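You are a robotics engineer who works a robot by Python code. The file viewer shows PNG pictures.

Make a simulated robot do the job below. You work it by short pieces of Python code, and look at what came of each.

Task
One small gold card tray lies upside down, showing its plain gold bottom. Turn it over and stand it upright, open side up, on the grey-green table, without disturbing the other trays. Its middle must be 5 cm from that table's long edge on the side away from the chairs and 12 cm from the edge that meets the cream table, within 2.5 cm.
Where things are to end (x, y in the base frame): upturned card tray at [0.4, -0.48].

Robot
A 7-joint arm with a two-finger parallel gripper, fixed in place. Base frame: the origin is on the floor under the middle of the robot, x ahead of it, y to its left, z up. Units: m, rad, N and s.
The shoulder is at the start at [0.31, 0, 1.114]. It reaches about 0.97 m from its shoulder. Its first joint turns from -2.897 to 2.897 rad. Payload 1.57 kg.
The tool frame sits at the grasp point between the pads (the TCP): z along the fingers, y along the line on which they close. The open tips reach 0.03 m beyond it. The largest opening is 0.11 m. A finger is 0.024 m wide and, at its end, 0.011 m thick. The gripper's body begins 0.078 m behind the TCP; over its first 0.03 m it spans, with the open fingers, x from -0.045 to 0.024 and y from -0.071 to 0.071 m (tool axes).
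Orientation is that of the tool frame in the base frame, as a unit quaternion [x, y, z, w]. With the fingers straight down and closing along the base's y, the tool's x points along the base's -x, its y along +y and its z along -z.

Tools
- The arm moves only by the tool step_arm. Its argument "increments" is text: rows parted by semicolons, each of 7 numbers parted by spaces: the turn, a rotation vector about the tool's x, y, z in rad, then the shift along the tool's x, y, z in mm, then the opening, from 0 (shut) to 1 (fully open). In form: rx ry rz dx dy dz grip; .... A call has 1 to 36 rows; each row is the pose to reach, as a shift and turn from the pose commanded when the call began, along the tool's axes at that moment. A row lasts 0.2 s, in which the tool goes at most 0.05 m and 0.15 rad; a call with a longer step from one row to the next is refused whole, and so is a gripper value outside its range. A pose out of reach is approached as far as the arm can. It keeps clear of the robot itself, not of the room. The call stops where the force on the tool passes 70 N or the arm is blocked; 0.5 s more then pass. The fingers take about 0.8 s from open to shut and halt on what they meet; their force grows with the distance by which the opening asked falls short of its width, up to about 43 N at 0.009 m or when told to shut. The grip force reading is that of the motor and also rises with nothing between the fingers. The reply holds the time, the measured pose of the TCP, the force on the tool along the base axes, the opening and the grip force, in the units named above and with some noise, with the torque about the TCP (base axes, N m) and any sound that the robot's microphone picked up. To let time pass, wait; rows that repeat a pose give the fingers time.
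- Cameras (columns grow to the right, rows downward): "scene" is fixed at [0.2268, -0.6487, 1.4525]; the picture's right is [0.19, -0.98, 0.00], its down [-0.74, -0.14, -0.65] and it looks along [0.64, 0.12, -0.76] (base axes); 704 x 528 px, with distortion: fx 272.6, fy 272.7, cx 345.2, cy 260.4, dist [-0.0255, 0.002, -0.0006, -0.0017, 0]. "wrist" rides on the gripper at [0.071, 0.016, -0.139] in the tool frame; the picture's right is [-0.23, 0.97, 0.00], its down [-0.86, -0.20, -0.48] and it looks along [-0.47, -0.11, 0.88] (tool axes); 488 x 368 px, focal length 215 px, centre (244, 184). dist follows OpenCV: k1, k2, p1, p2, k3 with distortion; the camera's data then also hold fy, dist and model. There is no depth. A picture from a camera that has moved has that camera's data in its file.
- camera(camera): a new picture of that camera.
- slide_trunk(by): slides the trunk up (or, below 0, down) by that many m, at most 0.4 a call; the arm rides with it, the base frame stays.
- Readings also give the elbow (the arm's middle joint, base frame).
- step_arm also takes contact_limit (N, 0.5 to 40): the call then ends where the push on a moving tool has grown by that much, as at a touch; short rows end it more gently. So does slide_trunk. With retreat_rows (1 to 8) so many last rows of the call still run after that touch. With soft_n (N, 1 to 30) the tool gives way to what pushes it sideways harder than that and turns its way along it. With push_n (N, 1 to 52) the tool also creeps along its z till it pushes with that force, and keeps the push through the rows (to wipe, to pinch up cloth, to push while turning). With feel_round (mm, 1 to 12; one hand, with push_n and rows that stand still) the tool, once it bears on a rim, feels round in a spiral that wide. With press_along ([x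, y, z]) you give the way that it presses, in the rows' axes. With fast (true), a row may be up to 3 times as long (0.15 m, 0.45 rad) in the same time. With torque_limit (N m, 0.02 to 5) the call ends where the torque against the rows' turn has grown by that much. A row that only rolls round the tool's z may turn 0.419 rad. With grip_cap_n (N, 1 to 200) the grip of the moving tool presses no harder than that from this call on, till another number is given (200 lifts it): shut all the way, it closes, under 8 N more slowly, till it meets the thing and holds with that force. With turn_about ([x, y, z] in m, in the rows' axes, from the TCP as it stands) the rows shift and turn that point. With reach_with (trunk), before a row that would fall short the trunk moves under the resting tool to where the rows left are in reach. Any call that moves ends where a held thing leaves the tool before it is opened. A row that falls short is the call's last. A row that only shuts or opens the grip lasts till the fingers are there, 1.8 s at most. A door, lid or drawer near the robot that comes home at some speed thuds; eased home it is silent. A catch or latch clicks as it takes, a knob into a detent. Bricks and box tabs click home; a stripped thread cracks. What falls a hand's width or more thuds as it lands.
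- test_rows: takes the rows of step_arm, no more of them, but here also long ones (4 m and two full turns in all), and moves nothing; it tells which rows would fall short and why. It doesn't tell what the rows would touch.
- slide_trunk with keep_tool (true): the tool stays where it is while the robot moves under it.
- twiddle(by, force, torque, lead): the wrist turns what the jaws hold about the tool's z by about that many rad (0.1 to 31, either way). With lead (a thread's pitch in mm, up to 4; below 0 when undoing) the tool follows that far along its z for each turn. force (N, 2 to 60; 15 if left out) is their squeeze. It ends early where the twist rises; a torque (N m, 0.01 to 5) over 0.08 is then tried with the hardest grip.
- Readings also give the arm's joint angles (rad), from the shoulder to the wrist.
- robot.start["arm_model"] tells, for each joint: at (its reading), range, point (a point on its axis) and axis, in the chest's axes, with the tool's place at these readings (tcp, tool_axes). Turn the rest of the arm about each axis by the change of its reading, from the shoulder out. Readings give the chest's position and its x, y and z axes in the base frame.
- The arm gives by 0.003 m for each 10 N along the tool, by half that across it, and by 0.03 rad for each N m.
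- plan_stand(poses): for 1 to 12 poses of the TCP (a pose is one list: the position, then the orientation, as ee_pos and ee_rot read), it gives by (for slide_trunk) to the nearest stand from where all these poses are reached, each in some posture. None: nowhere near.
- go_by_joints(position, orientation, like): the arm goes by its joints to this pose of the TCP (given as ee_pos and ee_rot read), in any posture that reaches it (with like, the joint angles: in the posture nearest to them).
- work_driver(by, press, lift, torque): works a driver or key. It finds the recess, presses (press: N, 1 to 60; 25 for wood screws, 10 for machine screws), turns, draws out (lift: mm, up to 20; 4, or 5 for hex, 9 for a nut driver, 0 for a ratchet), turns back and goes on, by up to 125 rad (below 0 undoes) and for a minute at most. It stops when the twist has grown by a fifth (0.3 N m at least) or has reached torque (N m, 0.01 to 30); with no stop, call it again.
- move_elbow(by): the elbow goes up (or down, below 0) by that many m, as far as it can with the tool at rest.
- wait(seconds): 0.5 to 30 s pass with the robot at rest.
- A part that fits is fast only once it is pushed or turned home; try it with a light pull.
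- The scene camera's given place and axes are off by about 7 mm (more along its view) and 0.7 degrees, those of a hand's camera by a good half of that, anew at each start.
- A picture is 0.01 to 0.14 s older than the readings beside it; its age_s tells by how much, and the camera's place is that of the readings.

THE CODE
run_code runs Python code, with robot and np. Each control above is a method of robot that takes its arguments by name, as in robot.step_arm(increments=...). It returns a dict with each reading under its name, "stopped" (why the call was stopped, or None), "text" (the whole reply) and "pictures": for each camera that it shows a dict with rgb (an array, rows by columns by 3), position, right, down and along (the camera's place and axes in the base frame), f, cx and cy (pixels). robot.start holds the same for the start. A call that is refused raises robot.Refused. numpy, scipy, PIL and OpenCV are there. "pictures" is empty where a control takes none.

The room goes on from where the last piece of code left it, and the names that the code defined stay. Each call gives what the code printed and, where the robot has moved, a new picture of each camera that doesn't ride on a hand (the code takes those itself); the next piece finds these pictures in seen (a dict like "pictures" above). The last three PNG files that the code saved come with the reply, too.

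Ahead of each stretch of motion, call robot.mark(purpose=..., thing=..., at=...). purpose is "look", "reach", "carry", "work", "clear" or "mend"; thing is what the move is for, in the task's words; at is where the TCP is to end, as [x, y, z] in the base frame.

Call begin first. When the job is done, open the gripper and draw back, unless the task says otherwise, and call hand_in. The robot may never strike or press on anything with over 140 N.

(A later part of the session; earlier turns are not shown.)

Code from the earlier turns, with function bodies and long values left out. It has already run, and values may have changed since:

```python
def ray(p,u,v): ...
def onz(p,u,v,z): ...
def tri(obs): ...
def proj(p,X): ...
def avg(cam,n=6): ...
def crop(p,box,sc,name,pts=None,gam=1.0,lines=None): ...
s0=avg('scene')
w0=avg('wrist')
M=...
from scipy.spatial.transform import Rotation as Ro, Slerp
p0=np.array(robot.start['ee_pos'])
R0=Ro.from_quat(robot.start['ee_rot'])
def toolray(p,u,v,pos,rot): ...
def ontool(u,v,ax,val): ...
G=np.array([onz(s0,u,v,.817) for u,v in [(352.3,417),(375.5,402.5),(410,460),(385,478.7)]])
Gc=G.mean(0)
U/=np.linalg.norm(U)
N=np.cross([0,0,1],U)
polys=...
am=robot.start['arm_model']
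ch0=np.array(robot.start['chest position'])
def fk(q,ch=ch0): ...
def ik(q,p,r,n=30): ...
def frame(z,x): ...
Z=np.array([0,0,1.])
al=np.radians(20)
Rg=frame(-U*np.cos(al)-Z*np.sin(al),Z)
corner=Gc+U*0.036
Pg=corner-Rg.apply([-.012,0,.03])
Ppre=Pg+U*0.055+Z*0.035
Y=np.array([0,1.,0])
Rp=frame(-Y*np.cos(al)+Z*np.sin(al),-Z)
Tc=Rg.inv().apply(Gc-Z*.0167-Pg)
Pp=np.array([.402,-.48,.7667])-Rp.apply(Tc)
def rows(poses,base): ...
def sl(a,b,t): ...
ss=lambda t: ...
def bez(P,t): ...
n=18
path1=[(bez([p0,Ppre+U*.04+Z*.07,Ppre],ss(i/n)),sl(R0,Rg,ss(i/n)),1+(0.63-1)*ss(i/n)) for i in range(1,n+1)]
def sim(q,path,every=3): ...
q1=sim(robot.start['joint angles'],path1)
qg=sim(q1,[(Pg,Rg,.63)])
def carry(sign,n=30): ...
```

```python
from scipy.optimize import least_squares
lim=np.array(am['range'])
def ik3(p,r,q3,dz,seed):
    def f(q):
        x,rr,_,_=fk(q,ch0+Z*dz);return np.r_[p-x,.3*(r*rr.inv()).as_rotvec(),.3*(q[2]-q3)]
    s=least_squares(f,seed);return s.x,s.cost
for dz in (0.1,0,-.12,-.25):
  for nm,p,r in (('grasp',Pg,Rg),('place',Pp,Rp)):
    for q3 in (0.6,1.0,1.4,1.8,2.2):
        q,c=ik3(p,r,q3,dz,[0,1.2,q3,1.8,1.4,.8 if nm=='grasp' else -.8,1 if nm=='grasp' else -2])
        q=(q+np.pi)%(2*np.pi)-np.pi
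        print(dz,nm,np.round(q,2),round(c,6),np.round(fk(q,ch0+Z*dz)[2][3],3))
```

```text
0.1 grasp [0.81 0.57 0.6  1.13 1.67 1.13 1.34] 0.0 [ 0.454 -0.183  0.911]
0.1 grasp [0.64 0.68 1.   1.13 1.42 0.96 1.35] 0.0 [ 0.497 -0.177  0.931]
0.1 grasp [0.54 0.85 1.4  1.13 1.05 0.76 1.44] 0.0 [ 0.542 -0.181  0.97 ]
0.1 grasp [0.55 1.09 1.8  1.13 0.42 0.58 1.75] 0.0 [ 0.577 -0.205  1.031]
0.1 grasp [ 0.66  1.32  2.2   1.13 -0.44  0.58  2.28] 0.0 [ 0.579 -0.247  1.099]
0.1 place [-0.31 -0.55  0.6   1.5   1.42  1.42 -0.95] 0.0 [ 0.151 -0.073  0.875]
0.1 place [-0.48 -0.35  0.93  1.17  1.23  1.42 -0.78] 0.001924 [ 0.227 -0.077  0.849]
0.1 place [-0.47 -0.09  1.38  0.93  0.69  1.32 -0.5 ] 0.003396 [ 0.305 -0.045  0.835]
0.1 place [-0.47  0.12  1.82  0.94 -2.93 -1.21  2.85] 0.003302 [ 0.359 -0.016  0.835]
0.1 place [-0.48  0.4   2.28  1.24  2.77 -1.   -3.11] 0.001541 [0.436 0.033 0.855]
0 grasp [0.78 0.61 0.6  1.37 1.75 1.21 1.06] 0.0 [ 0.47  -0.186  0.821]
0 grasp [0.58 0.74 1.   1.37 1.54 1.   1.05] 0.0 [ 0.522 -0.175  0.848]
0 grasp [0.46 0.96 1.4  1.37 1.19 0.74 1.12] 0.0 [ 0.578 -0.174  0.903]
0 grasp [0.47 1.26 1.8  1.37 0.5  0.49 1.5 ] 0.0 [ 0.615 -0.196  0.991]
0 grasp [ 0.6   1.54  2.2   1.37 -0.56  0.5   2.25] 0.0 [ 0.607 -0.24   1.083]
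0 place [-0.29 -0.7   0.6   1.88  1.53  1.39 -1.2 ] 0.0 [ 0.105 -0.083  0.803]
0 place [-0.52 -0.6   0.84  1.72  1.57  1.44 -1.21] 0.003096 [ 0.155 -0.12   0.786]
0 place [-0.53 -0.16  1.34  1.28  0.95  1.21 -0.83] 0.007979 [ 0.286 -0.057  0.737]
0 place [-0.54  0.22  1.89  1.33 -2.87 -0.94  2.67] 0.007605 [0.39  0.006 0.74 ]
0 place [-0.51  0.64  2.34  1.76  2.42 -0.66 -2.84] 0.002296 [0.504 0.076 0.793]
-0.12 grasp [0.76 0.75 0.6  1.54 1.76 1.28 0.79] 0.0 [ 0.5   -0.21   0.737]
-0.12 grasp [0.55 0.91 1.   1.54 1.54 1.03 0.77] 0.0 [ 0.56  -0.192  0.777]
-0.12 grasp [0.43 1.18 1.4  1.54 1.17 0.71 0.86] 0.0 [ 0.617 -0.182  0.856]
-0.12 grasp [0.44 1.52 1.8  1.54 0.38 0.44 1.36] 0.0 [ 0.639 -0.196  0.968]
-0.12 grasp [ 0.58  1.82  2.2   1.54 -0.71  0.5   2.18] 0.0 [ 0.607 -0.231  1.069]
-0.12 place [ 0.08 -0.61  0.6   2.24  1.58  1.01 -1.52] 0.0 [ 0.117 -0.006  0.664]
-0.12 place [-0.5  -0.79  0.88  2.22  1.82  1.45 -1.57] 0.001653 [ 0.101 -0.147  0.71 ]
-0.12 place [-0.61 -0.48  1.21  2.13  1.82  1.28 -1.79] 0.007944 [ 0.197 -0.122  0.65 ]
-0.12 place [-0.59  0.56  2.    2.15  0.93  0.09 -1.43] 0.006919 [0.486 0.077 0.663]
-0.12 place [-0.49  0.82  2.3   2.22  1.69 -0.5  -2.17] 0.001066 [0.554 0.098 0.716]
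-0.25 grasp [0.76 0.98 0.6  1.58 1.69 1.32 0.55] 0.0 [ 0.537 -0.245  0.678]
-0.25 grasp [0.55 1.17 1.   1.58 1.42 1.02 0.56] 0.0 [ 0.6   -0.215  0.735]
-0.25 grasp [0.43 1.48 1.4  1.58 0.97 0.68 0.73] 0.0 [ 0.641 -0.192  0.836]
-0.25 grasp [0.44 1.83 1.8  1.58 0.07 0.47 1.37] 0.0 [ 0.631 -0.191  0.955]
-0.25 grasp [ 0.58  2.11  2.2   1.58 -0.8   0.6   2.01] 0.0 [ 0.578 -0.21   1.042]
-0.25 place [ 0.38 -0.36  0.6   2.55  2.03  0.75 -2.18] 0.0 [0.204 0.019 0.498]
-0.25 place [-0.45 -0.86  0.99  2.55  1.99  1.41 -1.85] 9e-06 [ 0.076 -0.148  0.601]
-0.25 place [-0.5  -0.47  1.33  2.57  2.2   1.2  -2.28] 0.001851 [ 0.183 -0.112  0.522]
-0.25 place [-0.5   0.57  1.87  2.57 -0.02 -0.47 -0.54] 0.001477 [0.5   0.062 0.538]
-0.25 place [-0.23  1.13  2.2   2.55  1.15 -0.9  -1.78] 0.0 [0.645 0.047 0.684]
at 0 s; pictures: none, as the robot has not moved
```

```python
yawg=np.arctan2(U[1],U[0])
def ori(yaw,pitch,roll):
    u=np.array([np.cos(yaw),np.sin(yaw),0])
    return frame(-u*np.cos(pitch)+Z*np.sin(pitch),Z)*Ro.from_rotvec([0,0,roll])
for dz in (0,-.06,-.12,-.18):
  for q2 in (.6,.8,1.0,1.2,1.4):
    def f(q):
        x,rr,_,_=fk(q,ch0+Z*dz);return np.r_[Pp-x,.3*(Rp*rr.inv()).as_rotvec(),.3*(q[1]-q2)]
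    sol=least_squares(f,[-.5,q2,2.4,2,-1.2,.7,.7]);print(dz,np.round(sol.x,2),round(sol.cost,6),np.round(fk(sol.x,ch0+Z*dz)[2][3],3))
def carry2(sign,pe,n=24):
    out=[]
    for i in range(1,n+1):
        t=i/n
        out.append((bez([Pg+Z*.12,Pg+Z*.2,Pp+Z*.26,Pp+Z*.03],t),ori(yawg+(np.pi/2-yawg)*ss(t/.9),-al+2*al*ss(t/pe),sign*np.pi*ss(t/.9)),0))
    return out+[(Pp,Rp,0),(Pp+Y*.05-Z*.01,Rp,1)]
for sg in (-1,):
  for pe in (.4,.6,.8):
    c=carry2(sg,pe);print(sg,pe);sim(qg,c,4)
    print(robot.test_rows(increments=rows(path1[2::3]+[(Pg,Rg,.63),(Pg+Z*.12,Rg,0)]+c,(p0,R0)))['text'])
```

```text
0 [-0.85  0.6   2.59  1.88 -0.63  0.59  0.33] 0.0 [0.45  0.129 0.782]
0 [-0.38  0.8   2.53  1.88 -1.16  0.9   0.7 ] 0.0 [0.552 0.075 0.827]
0 [ 0.01  1.    2.6   1.88 -1.47  1.29  0.82] 0.0 [ 0.614 -0.021  0.882]
0 [ 0.46  1.2   2.78  1.88 -1.79  1.79  0.79] 0.0 [ 0.612 -0.164  0.944]
0 [ 1.12  1.36  3.14  1.92 -2.49  2.38  0.35] 0.000155 [ 0.47  -0.327  0.998]
-0.06 [-0.97  0.6   2.59  2.07 -0.62  0.4   0.34] 0.0 [0.434 0.144 0.722]
-0.06 [-0.52  0.8   2.5   2.07 -1.2   0.71  0.79] 0.0 [0.541 0.106 0.768]
-0.06 [-0.17  1.    2.52  2.07 -1.46  1.07  0.91] 0.0 [0.614 0.031 0.823]
-0.06 [ 0.18  1.2   2.63  2.07 -1.66  1.48  0.91] 0.0 [ 0.646 -0.078  0.887]
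-0.06 [ 0.67  1.4   2.87  2.07 -1.97  2.03  0.78] 0.0 [ 0.594 -0.237  0.955]
-0.12 [-0.99  0.6   2.55  2.24 -0.85  0.23  0.56] 0.0 [0.432 0.147 0.663]
-0.12 [-0.59  0.8   2.44  2.24 -1.37  0.56  0.97] 0.0 [0.535 0.12  0.709]
-0.12 [-0.29  1.    2.44  2.24 -1.54  0.9   1.03] 0.0 [0.61  0.063 0.765]
-0.12 [-0.    1.2   2.51  2.24 -1.66  1.26  1.02] 0.0 [ 0.655 -0.021  0.829]
-0.12 [ 0.33  1.4   2.66  2.24 -1.81  1.66  0.95] 0.0 [ 0.655 -0.135  0.898]
-0.18 [-0.92  0.6   2.45  2.4  -1.76  0.17  1.43] 0.0 [0.446 0.138 0.604]
-0.18 [-0.59  0.8   2.35  2.4  -1.7   0.49  1.27] 0.0 [0.538 0.12  0.651]
-0.18 [-0.34  1.    2.34  2.4  -1.72  0.79  1.2 ] 0.0 [0.609 0.077 0.707]
-0.18 [-0.11  1.2   2.39  2.4  -1.76  1.1   1.14] 0.0 [0.657 0.014 0.772]
-0.18 [ 0.13  1.4   2.49  2.4  -1.82  1.43  1.06] 0.0 [ 0.675 -0.071  0.841]
-1 0.4
3 [0.39 0.88 1.17 1.66 1.32 0.72 0.59] elb [ 0.577 -0.148  0.884] wr [ 0.54  -0.472  0.981] tcp [ 0.37  -0.644  0.96 ]
7 [0.24 0.54 1.19 1.84 1.17 0.52 0.25] elb [ 0.504 -0.084  0.796] wr [ 0.506 -0.406  0.907] tcp [ 0.376 -0.599  0.978]
11 [-0.16  0.55  1.66  2.1   1.3   0.15 -0.65] elb [ 0.51  -0.006  0.788] wr [ 0.465 -0.327  0.892] tcp [ 0.385 -0.541  0.975]
15 [-0.56  0.54  2.1   2.26  1.09 -0.07 -1.03] elb [0.48  0.069 0.778] wr [ 0.426 -0.257  0.863] tcp [ 0.393 -0.483  0.946]
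19 [-1.45  0.42  2.78  2.23  0.92  0.2  -1.08] elb [0.339 0.121 0.753] wr [ 0.403 -0.209  0.803] tcp [ 0.399 -0.438  0.886]
23 [-1.83  0.44  3.03  1.98  0.69  0.51 -0.79] elb [0.282 0.124 0.754] wr [ 0.402 -0.192  0.707] tcp [ 0.402 -0.42   0.79 ]
25 [-1.9   0.53  3.03  1.91  0.62  0.68 -0.71] elb [0.263 0.153 0.767] wr [ 0.402 -0.142  0.667] tcp [ 0.402 -0.37   0.75 ]
would fall short: row 21, 22, 23, 24, 25, 26, 27, 28, 29, 30, 31, 32, 33, 34 (row 21: the arm would meet the robot's body; short by 0.003 m and 1.065 rad; another posture of the arm reaches the last pose; with reach_with the robot looks for a place from which the rows are in reach)
-1 0.6
3 [0.38 0.99 1.23 1.69 1.41 0.75 0.43] elb [ 0.599 -0.155  0.916] wr [ 0.537 -0.475  1.013] tcp [ 0.37  -0.644  0.96 ]
7 [ 0.18  0.77  1.33  1.94  1.57  0.48 -0.31] elb [ 0.572 -0.083  0.848] wr [ 0.511 -0.398  0.964] tcp [ 0.376 -0.599  0.978]
11 [-0.16  0.35  1.51  2.13  1.71  0.41 -0.97] elb [ 0.45  -0.015  0.759] wr [ 0.466 -0.323  0.904] tcp [ 0.385 -0.541  0.975]
15 [-0.86  0.35  2.23  2.26  1.78  0.19 -1.63] elb [0.405 0.064 0.749] wr [ 0.426 -0.257  0.863] tcp [ 0.393 -0.483  0.946]
19 [-0.71  0.66  2.41  2.23  1.87 -0.36 -2.18] elb [0.488 0.12  0.797] wr [ 0.402 -0.209  0.803] tcp [ 0.399 -0.438  0.886]
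23 [-0.57  0.74  2.52  1.98  2.09 -0.7  -2.47] elb [0.52  0.11  0.814] wr [ 0.402 -0.192  0.707] tcp [ 0.402 -0.42   0.79 ]
25 [-0.6   0.81  2.67  1.91  2.17 -0.88 -2.55] elb [0.53  0.13  0.829] wr [ 0.402 -0.142  0.667] tcp [ 0.402 -0.37   0.75 ]
would fall short: row 21, 22, 23, 24, 25, 26, 27, 28, 29, 30, 31, 32, 33, 34 (row 21: the arm would meet the robot's body; short by 0.003 m and 1.065 rad; another posture of the arm reaches the last pose; with reach_with the robot looks for a place from which the rows are in reach)
-1 0.8
3 [0.39 1.03 1.24 1.69 1.44 0.76 0.37] elb [ 0.606 -0.158  0.93 ] wr [ 0.534 -0.477  1.025] tcp [ 0.37  -0.644  0.96 ]
7 [ 0.18  0.88  1.35  1.98  1.75  0.55 -0.59] elb [ 0.599 -0.091  0.88 ] wr [ 0.511 -0.398  0.999] tcp [ 0.376 -0.599  0.978]
11 [-0.06  0.36  1.36  2.21  2.07  0.62 -1.35] elb [ 0.455 -0.028  0.761] wr [ 0.469 -0.315  0.944] tcp [ 0.385 -0.541  0.975]
15 [ 0.22 -0.27  0.77  2.29  1.87  0.8  -1.48] elb [ 0.23  -0.008  0.741] wr [ 0.426 -0.253  0.875] tcp [ 0.393 -0.483  0.946]
19 [ 0.21 -0.52  0.6   2.23  1.58  0.88 -1.5 ] elb [0.147 0.013 0.769] wr [ 0.403 -0.209  0.803] tcp [ 0.399 -0.438  0.886]
23 [ 0.17 -0.55  0.5   1.98  1.35  1.02 -1.23] elb [0.138 0.013 0.773] wr [ 0.402 -0.192  0.707] tcp [ 0.402 -0.42   0.79 ]
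25 [ 0.19 -0.6   0.34  1.91  1.27  1.19 -1.15] elb [0.126 0.022 0.78 ] wr [ 0.402 -0.142  0.667] tcp [ 0.402 -0.37   0.75 ]
would fall short: row 21, 22, 23, 24, 25, 26, 27, 28, 29, 30, 31, 32, 33, 34 (row 21: the arm would meet the robot's body; short by 0.003 m and 1.082 rad; another posture of the arm reaches the last pose; with reach_with the robot looks for a place from which the rows are in reach)
at 0 s; pictures: scene
```

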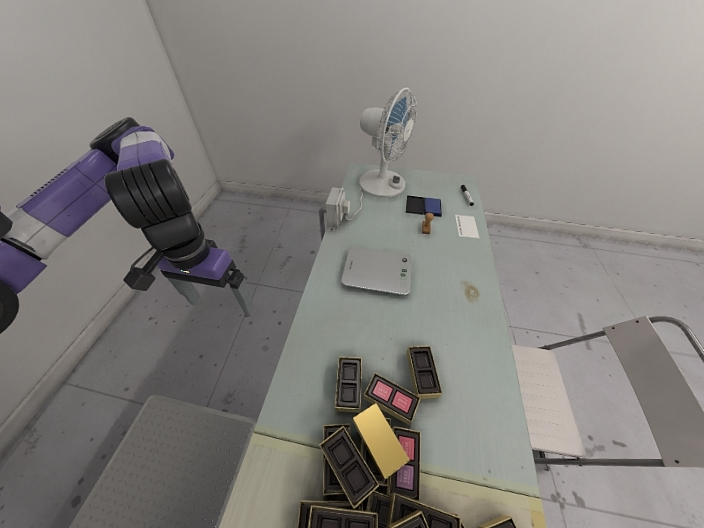

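```python
def rows(poses,base):
    bp,br=base;out=[];prev=np.zeros(3)
    for p,r,g in poses:
        v=(br.inv()*r).as_rotvec();a=np.linalg.norm(v)
        if a>1e-6:
            v2=v*(a-2*np.pi)/a
            if np.linalg.norm(v2-prev)<np.linalg.norm(v-prev):v=v2
        prev=v
        out.append(' '.join(f'{x:.4f}' for x in v)+' '+' '.join(f'{x:.2f}' for x in br.inv().apply(p-bp)*1000)+f' {g:.3f}')
    return '; '.join(out)
for pe in (.3,.4,.6,.8,1.0):
    c=carry2(-1,pe)
    print(pe,robot.test_rows(increments=rows(path1[2::3]+[(Pg,Rg,.63),(Pg+Z*.12,Rg,0)]+c,(p0,R0)))['text'])
P=lambda p,r:[float(x) for x in np.r_[p,r.as_quat()]]
print(robot.plan_stand(poses=[P(Pg,Rg),P(Pp,Rp),P(Pp+Y*.06,Rp)])['text'])
```

```text
0.3 would fall short: row 34 (row 34: joint 3 at its end (1 is at the shoulder); short by 0.042 m and 0.0 rad; another posture of the arm reaches the last pose; with reach_with the robot looks for a place from which the rows are in reach)
0.4 every row is in reach
0.6 would fall short: row 34 (row 34: joint 3 at its end (1 is at the shoulder); short by 0.043 m and 0.0 rad; another posture of the arm reaches the last pose; with reach_with the robot looks for a place from which the rows are in reach)
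0.8 would fall short: row 34 (row 34: joint 3 at its end (1 is at the shoulder); short by 0.043 m and 0.0 rad; another posture of the arm reaches the last pose; with reach_with the robot looks for a place from which the rows are in reach)
1.0 every row is in reach
by: -0.1
at 0 s; pictures: scene
```

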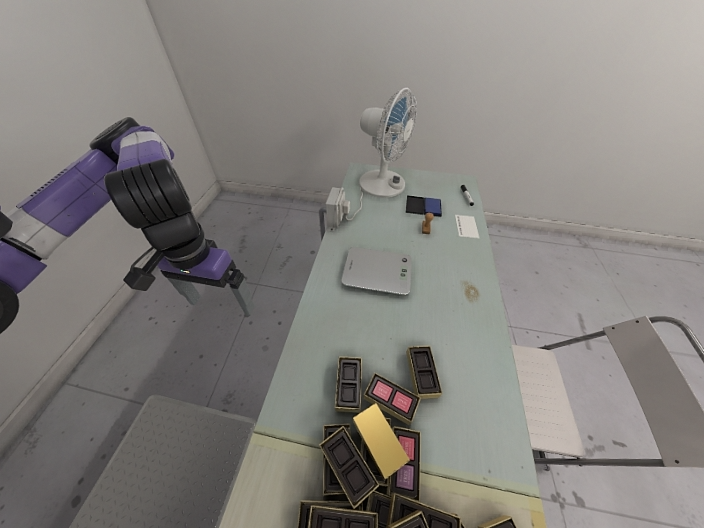

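```python
robot.mark(purpose='reach',thing='upturned gold card tray',at=[float(x) for x in Pg])
r=robot.slide_trunk(by=-0.12);print(r['text'])
w1=avg('wrist');r1=r
cmd=(np.array(r['ee_pos']),Ro.from_quat(r['ee_rot']))
def go(poses,**kw):
    global cmd,last
    r=robot.step_arm(increments=rows(poses,cmd),**kw);last=r
    print(r['text'])
    mp,mr=np.array(r['ee_pos']),Ro.from_quat(r['ee_rot'])
    print('stopped',r['stopped'],'err',mp-poses[-1][0],(mr*poses[-1][1].inv()).as_rotvec())
    cmd=(mp,mr) if r['stopped'] else (poses[-1][0],poses[-1][1])
    return r
n=16;a,b=cmd
path=[(bez([a,Ppre+U*.04+Z*.05,Ppre],ss(i/n)),sl(b,Rg,ss(i/n)),1+(0.63-1)*ss(i/n)) for i in range(1,n+1)]
t=robot.test_rows(increments=rows(path,cmd))['text'];print(t)
if 'every row' in t:
    r2=go(path)
    w2=avg('wrist');s2=avg('scene')
    crop(w2,(0,0,488,368),3,'a.png',gam=.8)
```

```text
time_s: 2.1
ee_pos: [0.4599, -0.3518, 0.899]
ee_rot: [0.0, 1.0, 0.0, -0.001]
wrist_force: [-0.4, -0.8, 0.2]
wrist_torque: [0.0, -0.05, -0.02]
opening: 0.11
gripper_force: 0.1
joint angles: [0.164, 1.74, 1.237, 2.154, 1.241, 1.747, 0.764]
elbow: [0.6734, -0.0984, 1.0699]
trunk travel left (down, up): [-0.169, 0.441]
chest position: [0.3111, -0.0021, 0.9948]
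chest axes: [[1.0, 0.0, -0.0006], [0.0, 1.0, 0.0004], [0.0006, -0.0004, 1.0]]
every row is in reach
time_s: 6.4
ee_pos: [0.4082, -0.6265, 0.8432]
ee_rot: [-0.287, 0.769, -0.2, -0.535]
wrist_force: [0.6, 1.0, -0.4]
wrist_torque: [0.0, 0.0, 0.02]
opening: 0.0702
gripper_force: 0.0
joint angles: [0.349, 1.1, 1.22, 1.625, 1.297, 0.922, 0.763]
elbow: [0.6224, -0.1505, 0.8333]
joints allow a turn about the tool's z of: [2.269, -5.236]
trunk travel left (down, up): [-0.169, 0.441]
chest position: [0.3111, -0.0023, 0.9947]
chest axes: [[1.0, 0.0, -0.0006], [0.0, 1.0, 0.0006], [0.0006, -0.0006, 1.0]]
stopped None err [-0.0006 -0.0008  0.0017] [ 0.0035 -0.0048  0.0006]
at 6 s; pictures: scene, a.png
```

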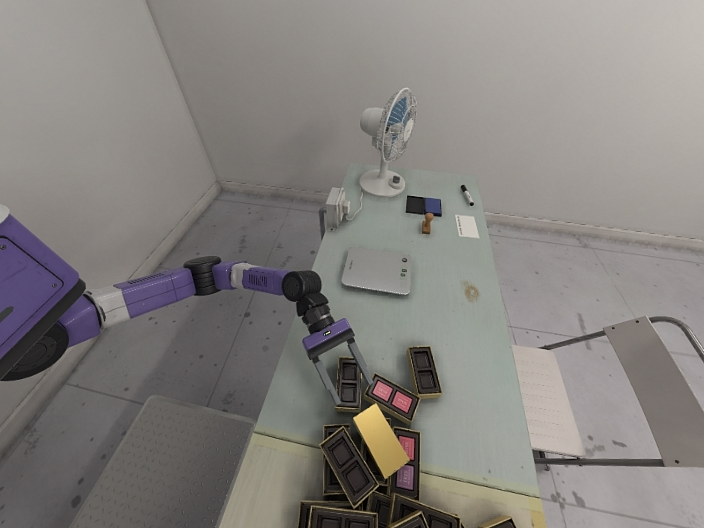

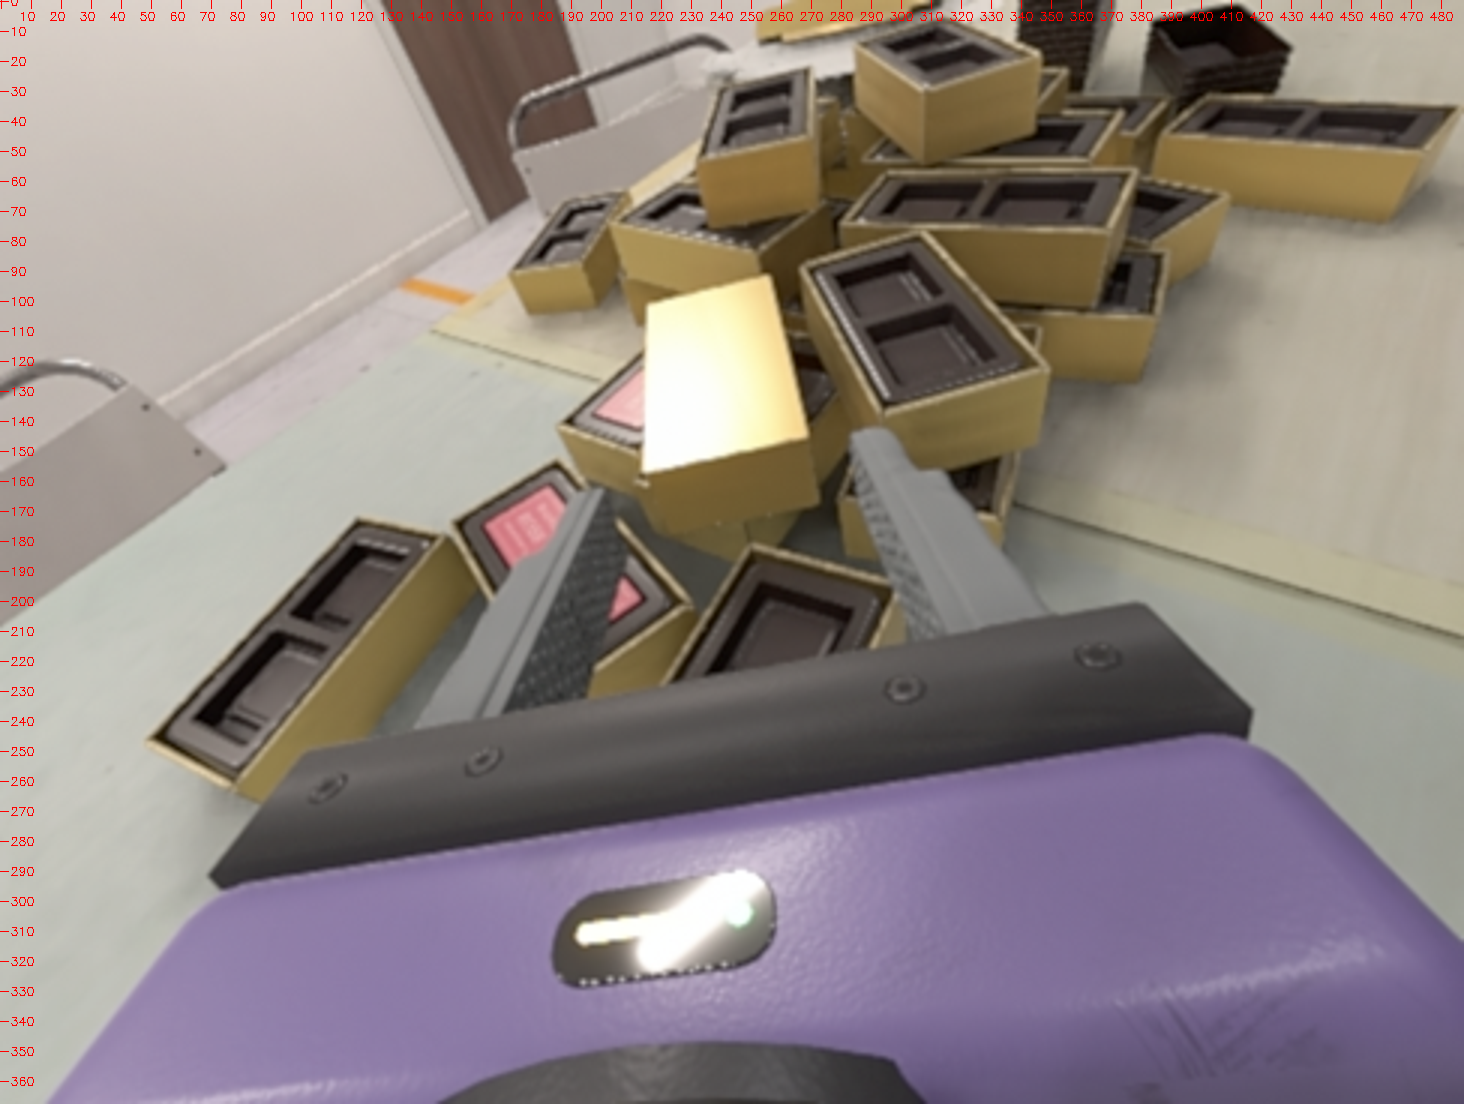

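```python
crop(w2,(175,70,355,215),8,'a.png',gam=1)
crop(s2,(295,310,425,430),9,'b.png',gam=.7)
crop(w1,(0,0,244,240),5,'c.png',gam=.8)
print(proj(w2,G),proj(w2,G-Z*.0335))
```

```text
[[274.9872 148.7729]
 [218.29   160.5395]
 [218.119  102.4082]
 [259.6777  92.2054]] [[278.318  172.2068]
 [227.4048 182.0673]
 [225.0103 123.203 ]
 [263.3959 114.2729]]
at 6 s; pictures: a.png, b.png, c.png
```

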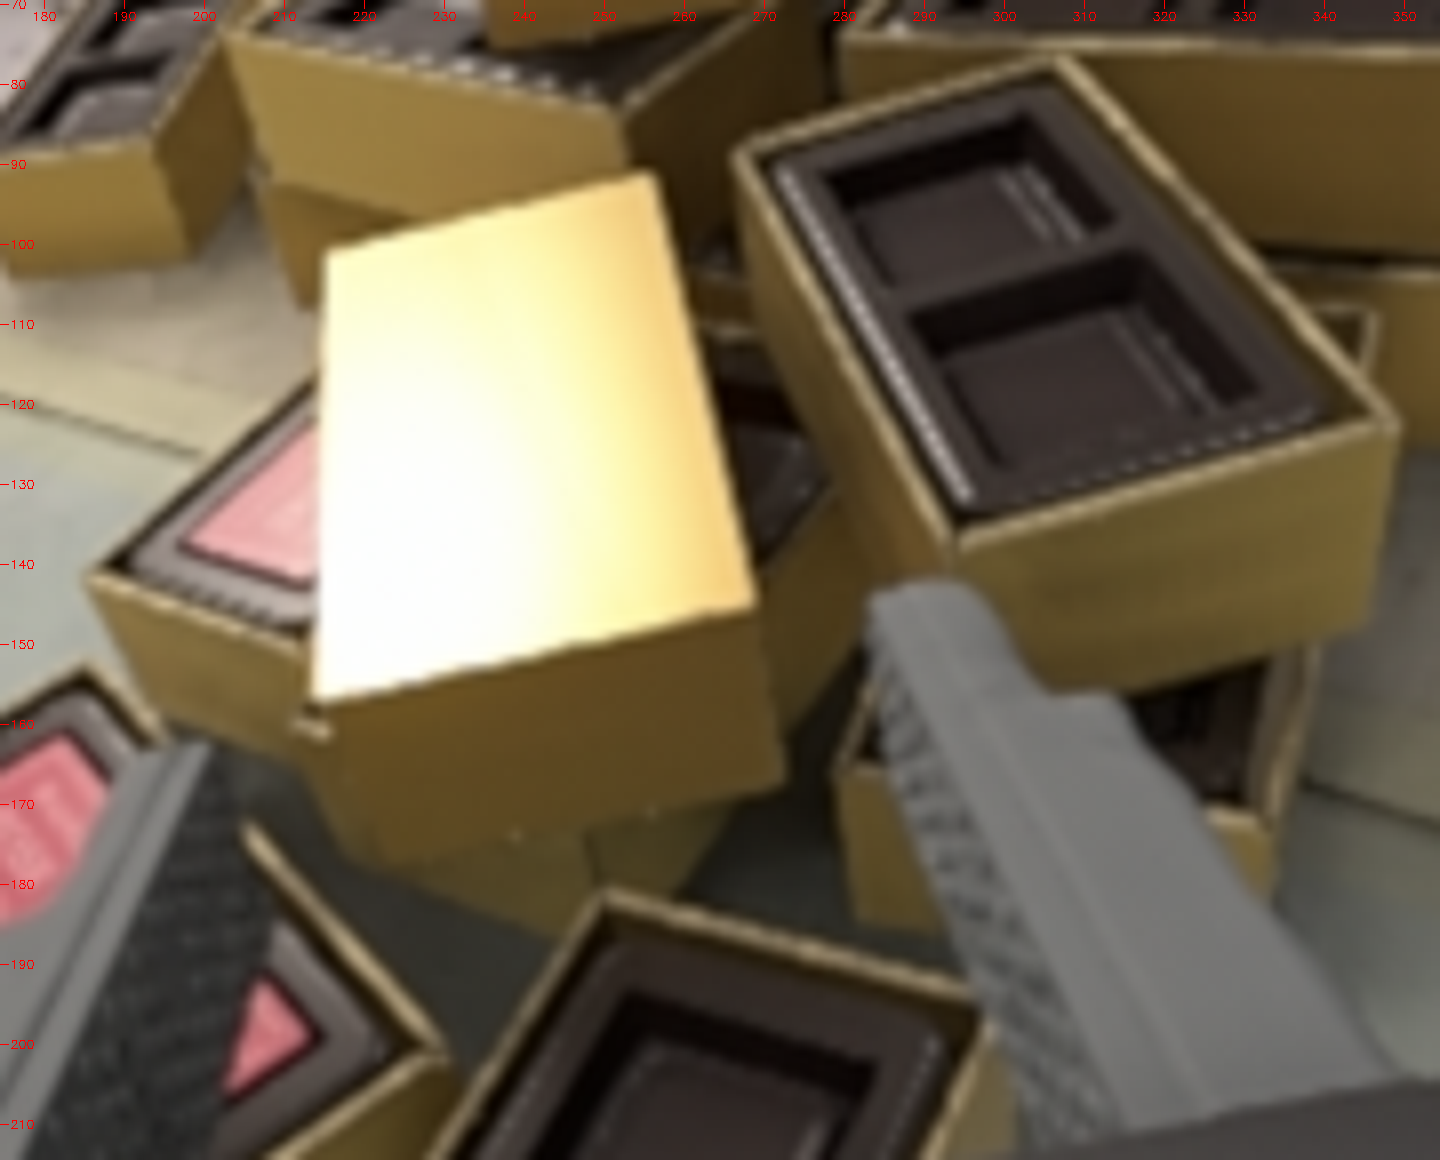

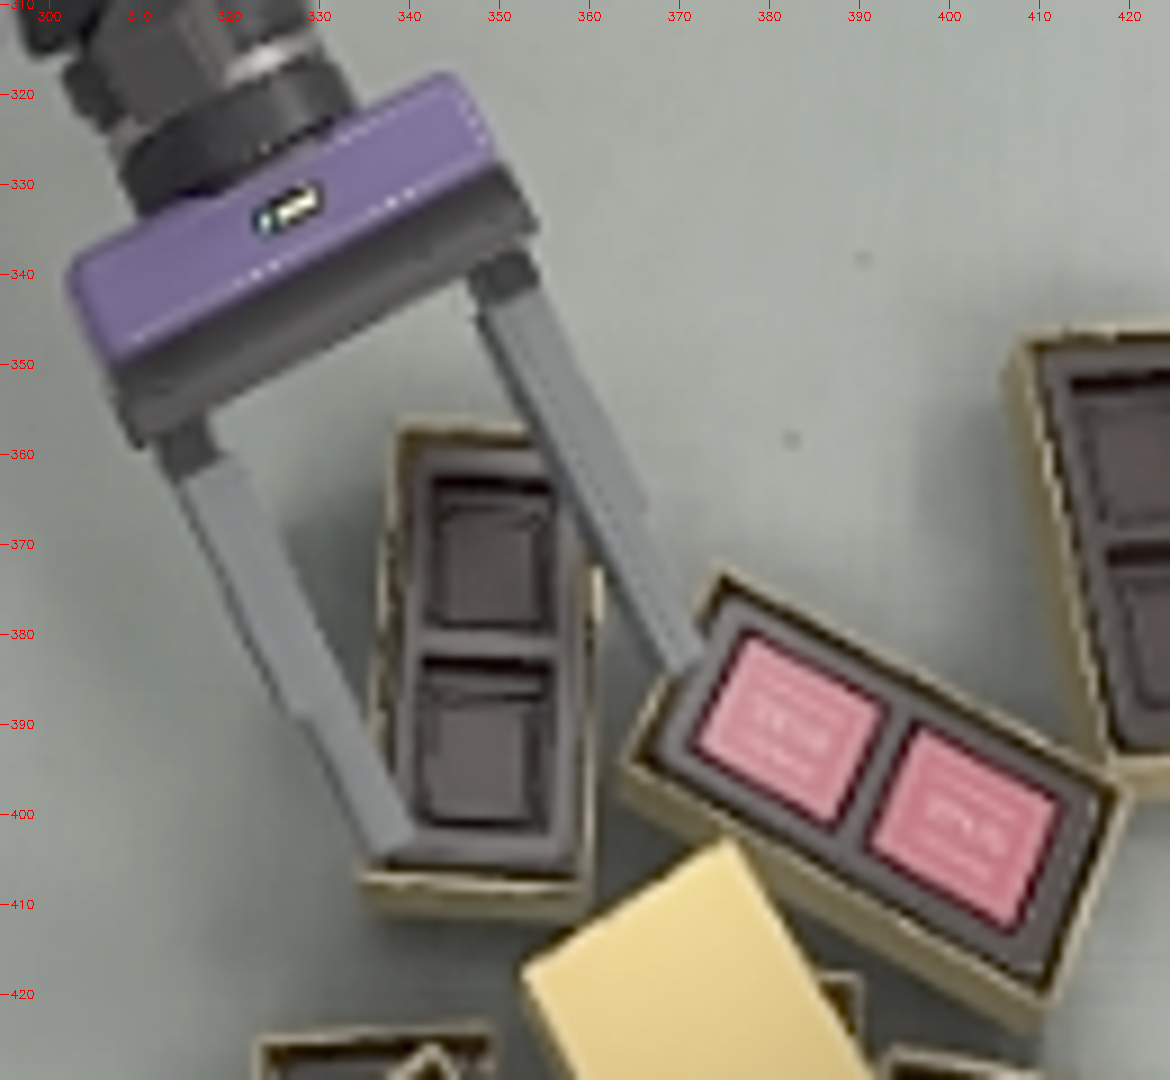

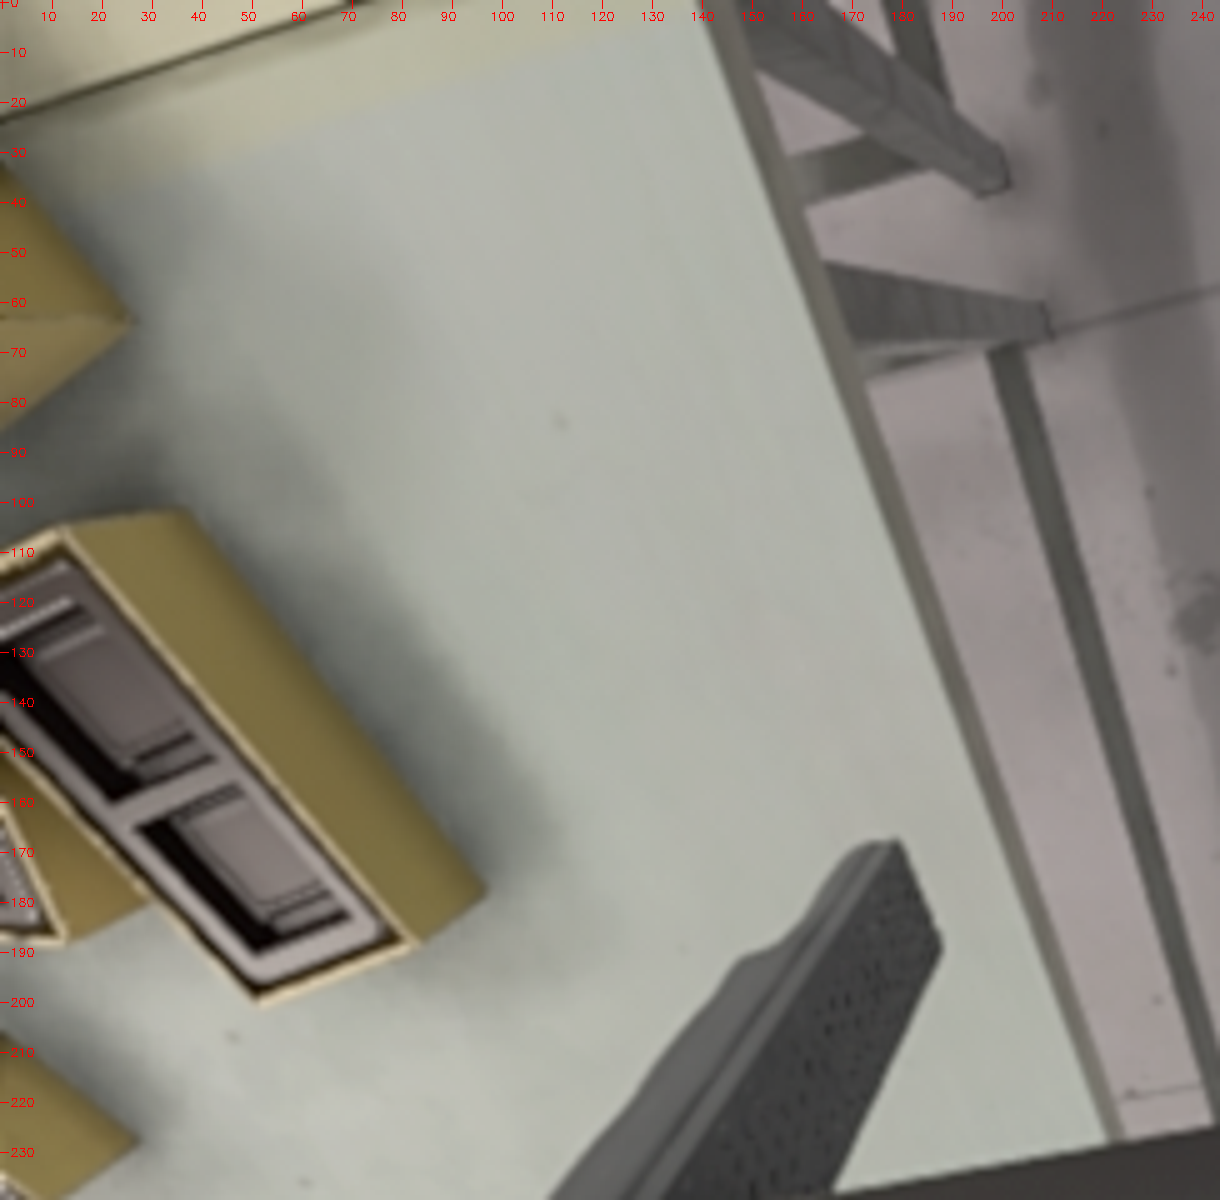

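```python
def adj(p,d):
    B=np.c_[p['right'],p['down'],p['along']];B2=B@Ro.from_rotvec(d[3:]).as_matrix()
    q=dict(p);q['position']=p['position']+B@d[:3];q['right'],q['down'],q['along']=B2.T;return q
cams={'s':s0,'w0':w0,'w1':w1,'w2':w2}
O={k:{'s':a,'w0':b} for k,(a,b) in M.items()}
O['corner']={'s':(254,432),'w0':(168,8)}
O['G nr']={'s':(410,460)};O['G nl']={'s':(385,478.7)};O['B nr']={'s':(379,485)};O['B nl']={'s':(354,508)}
O['G flb']={'w0':(50,87.5)};O['G frb']={'w0':(42.5,118.5)};O['F fr']={'s':(420,431.5)};O['P nr']={'s':(411,421)}
O['C flb']={'w0':(89.5,64.3)};O['A nlb']={'w0':(93.5,91.5)};O['A flb']={'w0':(133,151)}
for k,v in {'G fl':(268.7,145),'G fr':(213.5,157.3),'G nr':(215.3,101.3),'G nl':(256.2,91),'B fr':(293.7,137.7),'B fl':(349.3,122.5),'B nr':(266,88),'B nl':(307.5,76.3),'A nl':(250,180.3),'A nr':None,'G flb':(273,167.5),'G frb':(222.7,177.5),'F fr':(185,141.3),'P nr':(185,152.3),'P nl':(230.5,202),'C fr':(278.5,165.5),'C fl':(333.5,173.5),'P fr':(150,173.5),'D nl':(148.5,178),'D fl':(78,263),'D fr':(48,246)}.items():
    if k=='A nl': O['A nr']['w2']=v
    elif v: O[k]['w2']=v
for k,v in {'A nl':(12,104.7),'A fl':(82.5,189),'A fr':(51,201),'spot3':(111.7,84.3),'spot1':(46.3,206.8),'spot2':(61,236),'C flb':(27,63.7),'A nlb':(36.5,101),'A flb':(97.3,177.7),'P fl':(12.5,189)}.items(): O[k]['w1']=v
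p2=np.array(r2['ee_pos']);R2=Ro.from_quat(r2['ee_rot']);h=r2['opening']/2
fx=.0115
known=[('w0',p0+R0.apply([fx,-.055,.03]),(179,167.5)),('w0',p0+R0.apply([-fx,-.055,.03]),(188,189)),('w0',p0+R0.apply([fx,.055,.03]),(307.5,139)),('w0',p0+R0.apply([-fx,.055,.03]),(309,163)),
('w2',p2+R2.apply([fx,-h,.03]),(201,162.3)),('w2',p2+R2.apply([fx,h,.03]),(283,144)),
('s',p2+R2.apply([fx,h+.0045,.03]),(339,403.7)),('s',p2+R2.apply([fx,-h-.0045,.03]),(371.5,383.5)),('s',p0+R0.apply([fx,-.0595,.03]),(247,316))]
def bundle():
    keys=list(O)
    def res(x):
        C={k:adj(c,x[:6] if k=='s' else x[6:12]) for k,c in cams.items()}
        out=[x[:3]/.006,x[3:6]/.009,x[6:9]/.003,x[9:12]/.006]
        X=x[12:].reshape(-1,3)
        for c in C:
            idx=[i for i,k in enumerate(keys) if c in O[k]]
            out.append(((proj(C[c],X[idx])-np.array([O[keys[i]][c] for i in idx]))/.6).ravel())
        for c,Xk,uv in known: out.append((proj(C[c],Xk)[0]-uv)/.7)
        return np.concatenate(out)
    x0=np.r_[np.zeros(12),np.concatenate([tri([(cams[c],*uv) for c,uv in O[k].items()])[0] for k in keys])]
    so=least_squares(res,x0,loss='soft_l1',x_scale=.01)
    print(so.x[:12],np.sqrt(np.mean(so.fun**2)),so.fun[-2*len(known):])
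    return so.x[:6],so.x[6:12],dict(zip(keys,so.x[12:].reshape(-1,3)))
ds,dw,X=bundle()
for k,v in X.items():print(k,v)
G=np.array([X[k] for k in ('G fl','G fr','G nr','G nl')]);print([np.linalg.norm(G[i]-G[i-1]) for i in range(4)])
Gc2=G.mean(0);U2=(G[0]+G[1]-G[2]-G[3]);U2/=np.linalg.norm(U2);print(Gc2,U2,np.degrees(np.arctan2(U2[1],U2[0])),(Gc2-Gc)@U,(Gc2-Gc)@N)
```

```text
[ 0.0044 -0.009  -0.0189 -0.007   0.0007 -0.0099  0.0023 -0.0011 -0.0048  0.0034 -0.0123 -0.0082] 0.7233506884385313 [-0.0976 -1.799  -0.0233 -0.803  -3.5048  0.0885 -2.0805  1.9333  1.892  -1.8866  0.4494 -0.8281 -0.4549 -0.2131 -1.7214  0.8729 -0.2702 -0.985 ]
A nl [ 0.3612 -0.6061  0.7826]
A nr [ 0.3705 -0.6631  0.7848]
A fr [ 0.4876 -0.6484  0.7815]
A fl [ 0.4794 -0.59    0.7827]
G fl [ 0.3432 -0.6506  0.8184]
G fr [ 0.3814 -0.6954  0.8175]
B fl [ 0.2823 -0.5937  0.8173]
B fr [ 0.3239 -0.6331  0.8179]
C fl [ 0.3218 -0.5905  0.7832]
C fr [ 0.336  -0.6472  0.7827]
P nl [ 0.4018 -0.6681  0.7799]
P fl [ 0.4572 -0.6864  0.7835]
P fr [ 0.4208 -0.798   0.7835]
D fl [ 0.5411 -0.7647  0.7814]
D fr [ 0.5546 -0.8218  0.782 ]
D nl [ 0.4268 -0.7923  0.7833]
spot1 [ 0.5095 -0.7041  0.7485]
spot2 [ 0.571  -0.7194  0.7486]
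spot3 [ 0.3652 -0.5019  0.7484]
corner [ 0.281  -0.4338  0.7449]
G nr [ 0.2907 -0.7756  0.818 ]
G nl [ 0.252  -0.7303  0.8183]
B nr [ 0.2408 -0.7209  0.8179]
B nl [ 0.1991 -0.6801  0.8174]
G flb [ 0.342  -0.6511  0.784 ]
G frb [ 0.3822 -0.6938  0.7867]
F fr [ 0.3503 -0.8006  0.7835]
P nr [ 0.3678 -0.7808  0.7833]
C flb [ 0.3206 -0.5945  0.7438]
A nlb [ 0.3608 -0.6104  0.7455]
A flb [ 0.4805 -0.5943  0.7438]
[np.float64(0.12106629622079719), np.float64(0.05888997087240608), np.float64(0.12104278770120523), np.float64(0.059543693254562866)]
[ 0.3168 -0.713   0.8181] [ 0.751   0.6603 -0.0018] 41.3218697452458 -0.011544342780845745 -0.005683555032087861
at 6 s; pictures: none, as the robot has not moved
```

```python
ps=[robot.camera(camera='wrist') for _ in range(3)]
print(ps[0].keys());print([q['pictures']['wrist']['position'] for q in ps])
for wv,pp,rr in ((w0,p0,R0),(w1,np.array(r1['ee_pos']),Ro.from_quat(r1['ee_rot'])),(w2,p2,R2)):
    print(rr.inv().apply(wv['position']-pp),rr.inv().apply([wv['right'],wv['down'],wv['along']]).ravel())
def tcp_of(wv,rr): return wv['position']-rr.apply([.071,.016,-.139])
p0c=tcp_of(w0,R0);p2c=tcp_of(w2,R2);print(p0c,p2c,Ppre)
def bundle():
    keys=list(O);ix={k:i for i,k in enumerate(keys)}
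    L1=[ix[k] for k in keys if k[0] in 'ACPDF' and not k.endswith('b')]+[ix['G flb'],ix['G frb']]
    L2=[ix[k] for k in keys if k[0] in 'GB' and not k.endswith('b')]
    L0=[ix[k] for k in keys if k.startswith('spot') or k in('corner',)]
    def res(x):
        C={k:adj(c,x[:6] if k=='s' else x[6:12]) for k,c in cams.items()}
        out=[x[:3]/np.array([.005,.005,.01]),x[3:6]/.009,x[6:9]/np.array([.003,.003,.005]),x[9:12]/.006]
        zt,hh,fx,fz,fy=x[12:17]
        X=x[17:].reshape(-1,3)
        out+=[(X[L0,2]-zt)/.0005,(X[L1,2]-zt-hh)/.0007,(X[L2,2]-zt-2*hh)/.0007,[(fx-.0115)/.0005,(fz-.03)/.001,fy/.0007]]
        for c in C:
            idx=[i for i,k in enumerate(keys) if c in O[k]]
            out.append(((proj(C[c],X[idx])-np.array([O[keys[i]][c] for i in idx]))/.6).ravel())
        kn=[('w0',p0c+R0.apply([fx,-.055-fy,fz]),(179,167.5)),('w0',p0c+R0.apply([-fx,-.055-fy,fz]),(188,189)),('w0',p0c+R0.apply([fx,.055+fy,fz]),(307.5,139)),('w0',p0c+R0.apply([-fx,.055+fy,fz]),(309,163)),
        ('w2',p2c+R2.apply([fx,-h-fy,fz]),(201,162.3)),('w2',p2c+R2.apply([fx,h+fy,fz]),(283,144)),
        ('s',p2c+R2.apply([fx,h+.0045,fz]),(339,403.7)),('s',p2c+R2.apply([fx,-h-.0045,fz]),(371.5,383.5)),('s',p0c+R0.apply([fx,-.0595,fz]),(247,316))]
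        for c,Xk,uv in kn: out.append((proj(C[c],Xk)[0]-uv)/.6)
        return np.concatenate(out)
    x0=np.r_[np.zeros(12),.75,.034,.0115,.03,0,np.concatenate([tri([(cams[c],*uv) for c,uv in O[k].items()])[0] for k in keys])]
    so=least_squares(res,x0,loss='soft_l1',x_scale=.01)
    print(so.x[:17],np.sqrt(np.mean(so.fun**2)),so.fun[-18:])
    return so.x[:6],so.x[6:12],dict(zip(keys,so.x[17:].reshape(-1,3)))
ds,dw,X=bundle()
G=np.array([X[k] for k in ('G fl','G fr','G nr','G nl')]);print([np.linalg.norm(G[i]-G[i-1]) for i in range(4)])
Gc2=G.mean(0);U2=(G[0]+G[1]-G[2]-G[3]);U2[2]=0;U2/=np.linalg.norm(U2);N2=np.cross(Z,U2);print(Gc2,U2,np.degrees(np.arctan2(U2[1],U2[0])),(Gc2-Gc)@U,(Gc2-Gc)@N)
for k,v in X.items():print(k,v,np.round([(v-Gc2)@U2*1000,(v-Gc2)@N2*1000],1))
S=adj(s0,ds)
for u,v in [(254,432),(320,447.5),(421,471),(540,497.5)]: print('seam s',onz(S,u,v,.749))
for u,v in [(139,0),(170,81),(221,227)]: print('edge w1',onz(adj(w1,dw),u,v,.749))
```

```text
dict_keys(['stopped', 'text', 'taken', 'pictures'])
[array([ 0.478 , -0.5455,  0.9558]), array([ 0.478 , -0.5455,  0.9558]), array([ 0.478 , -0.5455,  0.9558])]
[ 0.0697  0.017  -0.139 ] [-0.2268  0.974  -0.0024 -0.8544 -0.2001 -0.4796 -0.4676 -0.1067  0.8775]
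[ 0.0714  0.0161 -0.1391] [-0.2259  0.9741 -0.0023 -0.8552 -0.1995 -0.4783 -0.4664 -0.1061  0.8782]
[ 0.0688  0.0154 -0.1383] [-0.2285  0.9736 -0.0004 -0.855  -0.2008 -0.4781 -0.4654 -0.1089  0.8783]
[ 0.46   -0.3522  1.0184] [ 0.4087 -0.6269  0.8409] [ 0.4088 -0.6257  0.8415]
[ 0.0055 -0.0071 -0.0194 -0.0028 -0.0006 -0.005   0.0022  0.0002 -0.0054  0.0031 -0.0091 -0.004   0.7483  0.0343  0.0113  0.0293  0.0009] 0.5774396110459841 [-0.0374 -1.3227 -0.1212 -0.89   -1.263  -0.4846  0.241   0.8896  0.0043  0.1556  0.2769  0.5289  0.4453 -0.0417 -1.3097  1.1187 -0.5462 -1.6288]
[np.float64(0.12080804554052738), np.float64(0.05876770333982027), np.float64(0.12118942163968201), np.float64(0.05955607007921611)]
[ 0.3172 -0.7116  0.817 ] [0.7542 0.6566 0.    ] 41.04153992759346 -0.010346871402479885 -0.0049149072486987895
A nl [ 0.3619 -0.6049  0.7827] [103.8  51.2]
A nr [ 0.3712 -0.6623  0.7828] [73.1  1.8]
A fr [ 0.4879 -0.6465  0.7825] [171.5 -63. ]
A fl [ 0.4803 -0.5891  0.7827] [203.4 -14.7]
G fl [ 0.3437 -0.6496  0.8172] [60.6 29.4]
G fr [ 0.3821 -0.6941  0.8169] [ 60.4 -29.4]
B fl [ 0.2832 -0.5921  0.8167] [ 52.8 112.5]
B fr [ 0.3246 -0.6319  0.817 ] [57.9 55.3]
C fl [ 0.3228 -0.5889  0.7825] [84.7 88.9]
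C fr [ 0.3369 -0.6455  0.7825] [58.2 36.9]
P nl [ 0.4032 -0.6654  0.782 ] [ 95.2 -21.6]
P fl [ 0.4578 -0.6857  0.7828] [123.  -72.7]
P fr [ 0.4211 -0.7966  0.7827] [  22.5 -132.3]
D fl [ 0.5409 -0.7628  0.7824] [ 135.1 -185.4]
D fr [ 0.5543 -0.8199  0.7825] [ 107.7 -237.3]
D nl [ 0.4272 -0.7909  0.7826] [  30.8 -132. ]
spot1 [ 0.5101 -0.7029  0.7483] [ 151.2 -120. ]
spot2 [ 0.5715 -0.7185  0.7483] [ 187.3 -172.2]
spot3 [ 0.3662 -0.5007  0.7484] [175.4 126.9]
corner [ 0.2827 -0.4316  0.7482] [157.8 233.8]
G nr [ 0.2909 -0.774   0.817 ] [-60.8 -29.8]
G nl [ 0.2523 -0.7287  0.8171] [-60.2  29.8]
B nr [ 0.2412 -0.7191  0.8169] [-62.3  44.3]
B nl [ 0.1997 -0.6781  0.8167] [-66.7 102.4]
G flb [ 0.3425 -0.6501  0.7827] [59.4 29.8]
G frb [ 0.3821 -0.695   0.7828] [ 59.8 -30. ]
F fr [ 0.3505 -0.7991  0.7827] [-32.4 -87.9]
P nr [ 0.3681 -0.7793  0.7826] [ -6.1 -84.5]
C flb [ 0.3219 -0.5913  0.7459] [82.5 87.7]
A nlb [ 0.3617 -0.6072  0.7476] [102.1  49.5]
A flb [ 0.4808 -0.5918  0.7458] [202. -17.]
seam s [ 0.2827 -0.4335  0.749 ]
seam s [ 0.2835 -0.5888  0.749 ]
seam s [ 0.283  -0.8102  0.749 ]
seam s [ 0.2816 -1.0526  0.749 ]
edge w1 [ 0.2984 -0.4299  0.749 ]
edge w1 [ 0.3791 -0.4278  0.749 ]
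edge w1 [ 0.6146 -0.4297  0.749 ]
at 6 s; pictures: none, as the robot has not moved
```

```python
Gc,U,N=Gc2,U2,N2;yawg=np.arctan2(U[1],U[0])
Rg=ori(yawg,-al,0)
corner=Gc+U*0.037;corner[2]=0.785
Pg=corner-Rg.apply([-.012,0,.03]);print(Pg)
robot.mark(purpose='reach',thing='upturned gold card tray',at=[float(x) for x in Pg])
n=8;a,b=cmd
path=[(bez([a,Pg+U*.025+Z*.012,Pg],ss(i/n)),sl(b,Rg,ss(i/n)),.63) for i in range(1,n+1)]
r3=go(path)
w3=avg('wrist');s3=avg('scene')
W=adj(w3,dw)
box=np.r_[G,G-Z*.0343]
crop(w3,(150,80,370,260),6,'a.png',pts=proj(W,box))
crop(s3,(300,335,440,490),7,'b.png',gam=.7)
print(tcp_of(w3,Rg))
```

```text
[ 0.3633 -0.6715  0.8065]
time_s: 8.2
ee_pos: [0.362, -0.6724, 0.8057]
ee_rot: [-0.287, 0.769, -0.199, -0.535]
wrist_force: [0.6, 0.7, 0.6]
wrist_torque: [0.0, -0.02, 0.0]
opening: 0.0702
gripper_force: 0.0
joint angles: [0.494, 1.08, 1.244, 1.51, 1.339, 0.836, 0.792]
elbow: [0.5934, -0.1956, 0.824]
joints allow a turn about the tool's z of: [2.094, -5.411]
trunk travel left (down, up): [-0.169, 0.441]
chest position: [0.311, -0.0024, 0.9947]
chest axes: [[1.0, 0.0, -0.0005], [0.0, 1.0, 0.0008], [0.0005, -0.0008, 1.0]]
stopped None err [-0.0013 -0.0009 -0.0008] [ 0.005  -0.0042 -0.0026]
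[ 0.3629 -0.6739  0.8074]
at 8 s; pictures: scene, a.png, b.png
```

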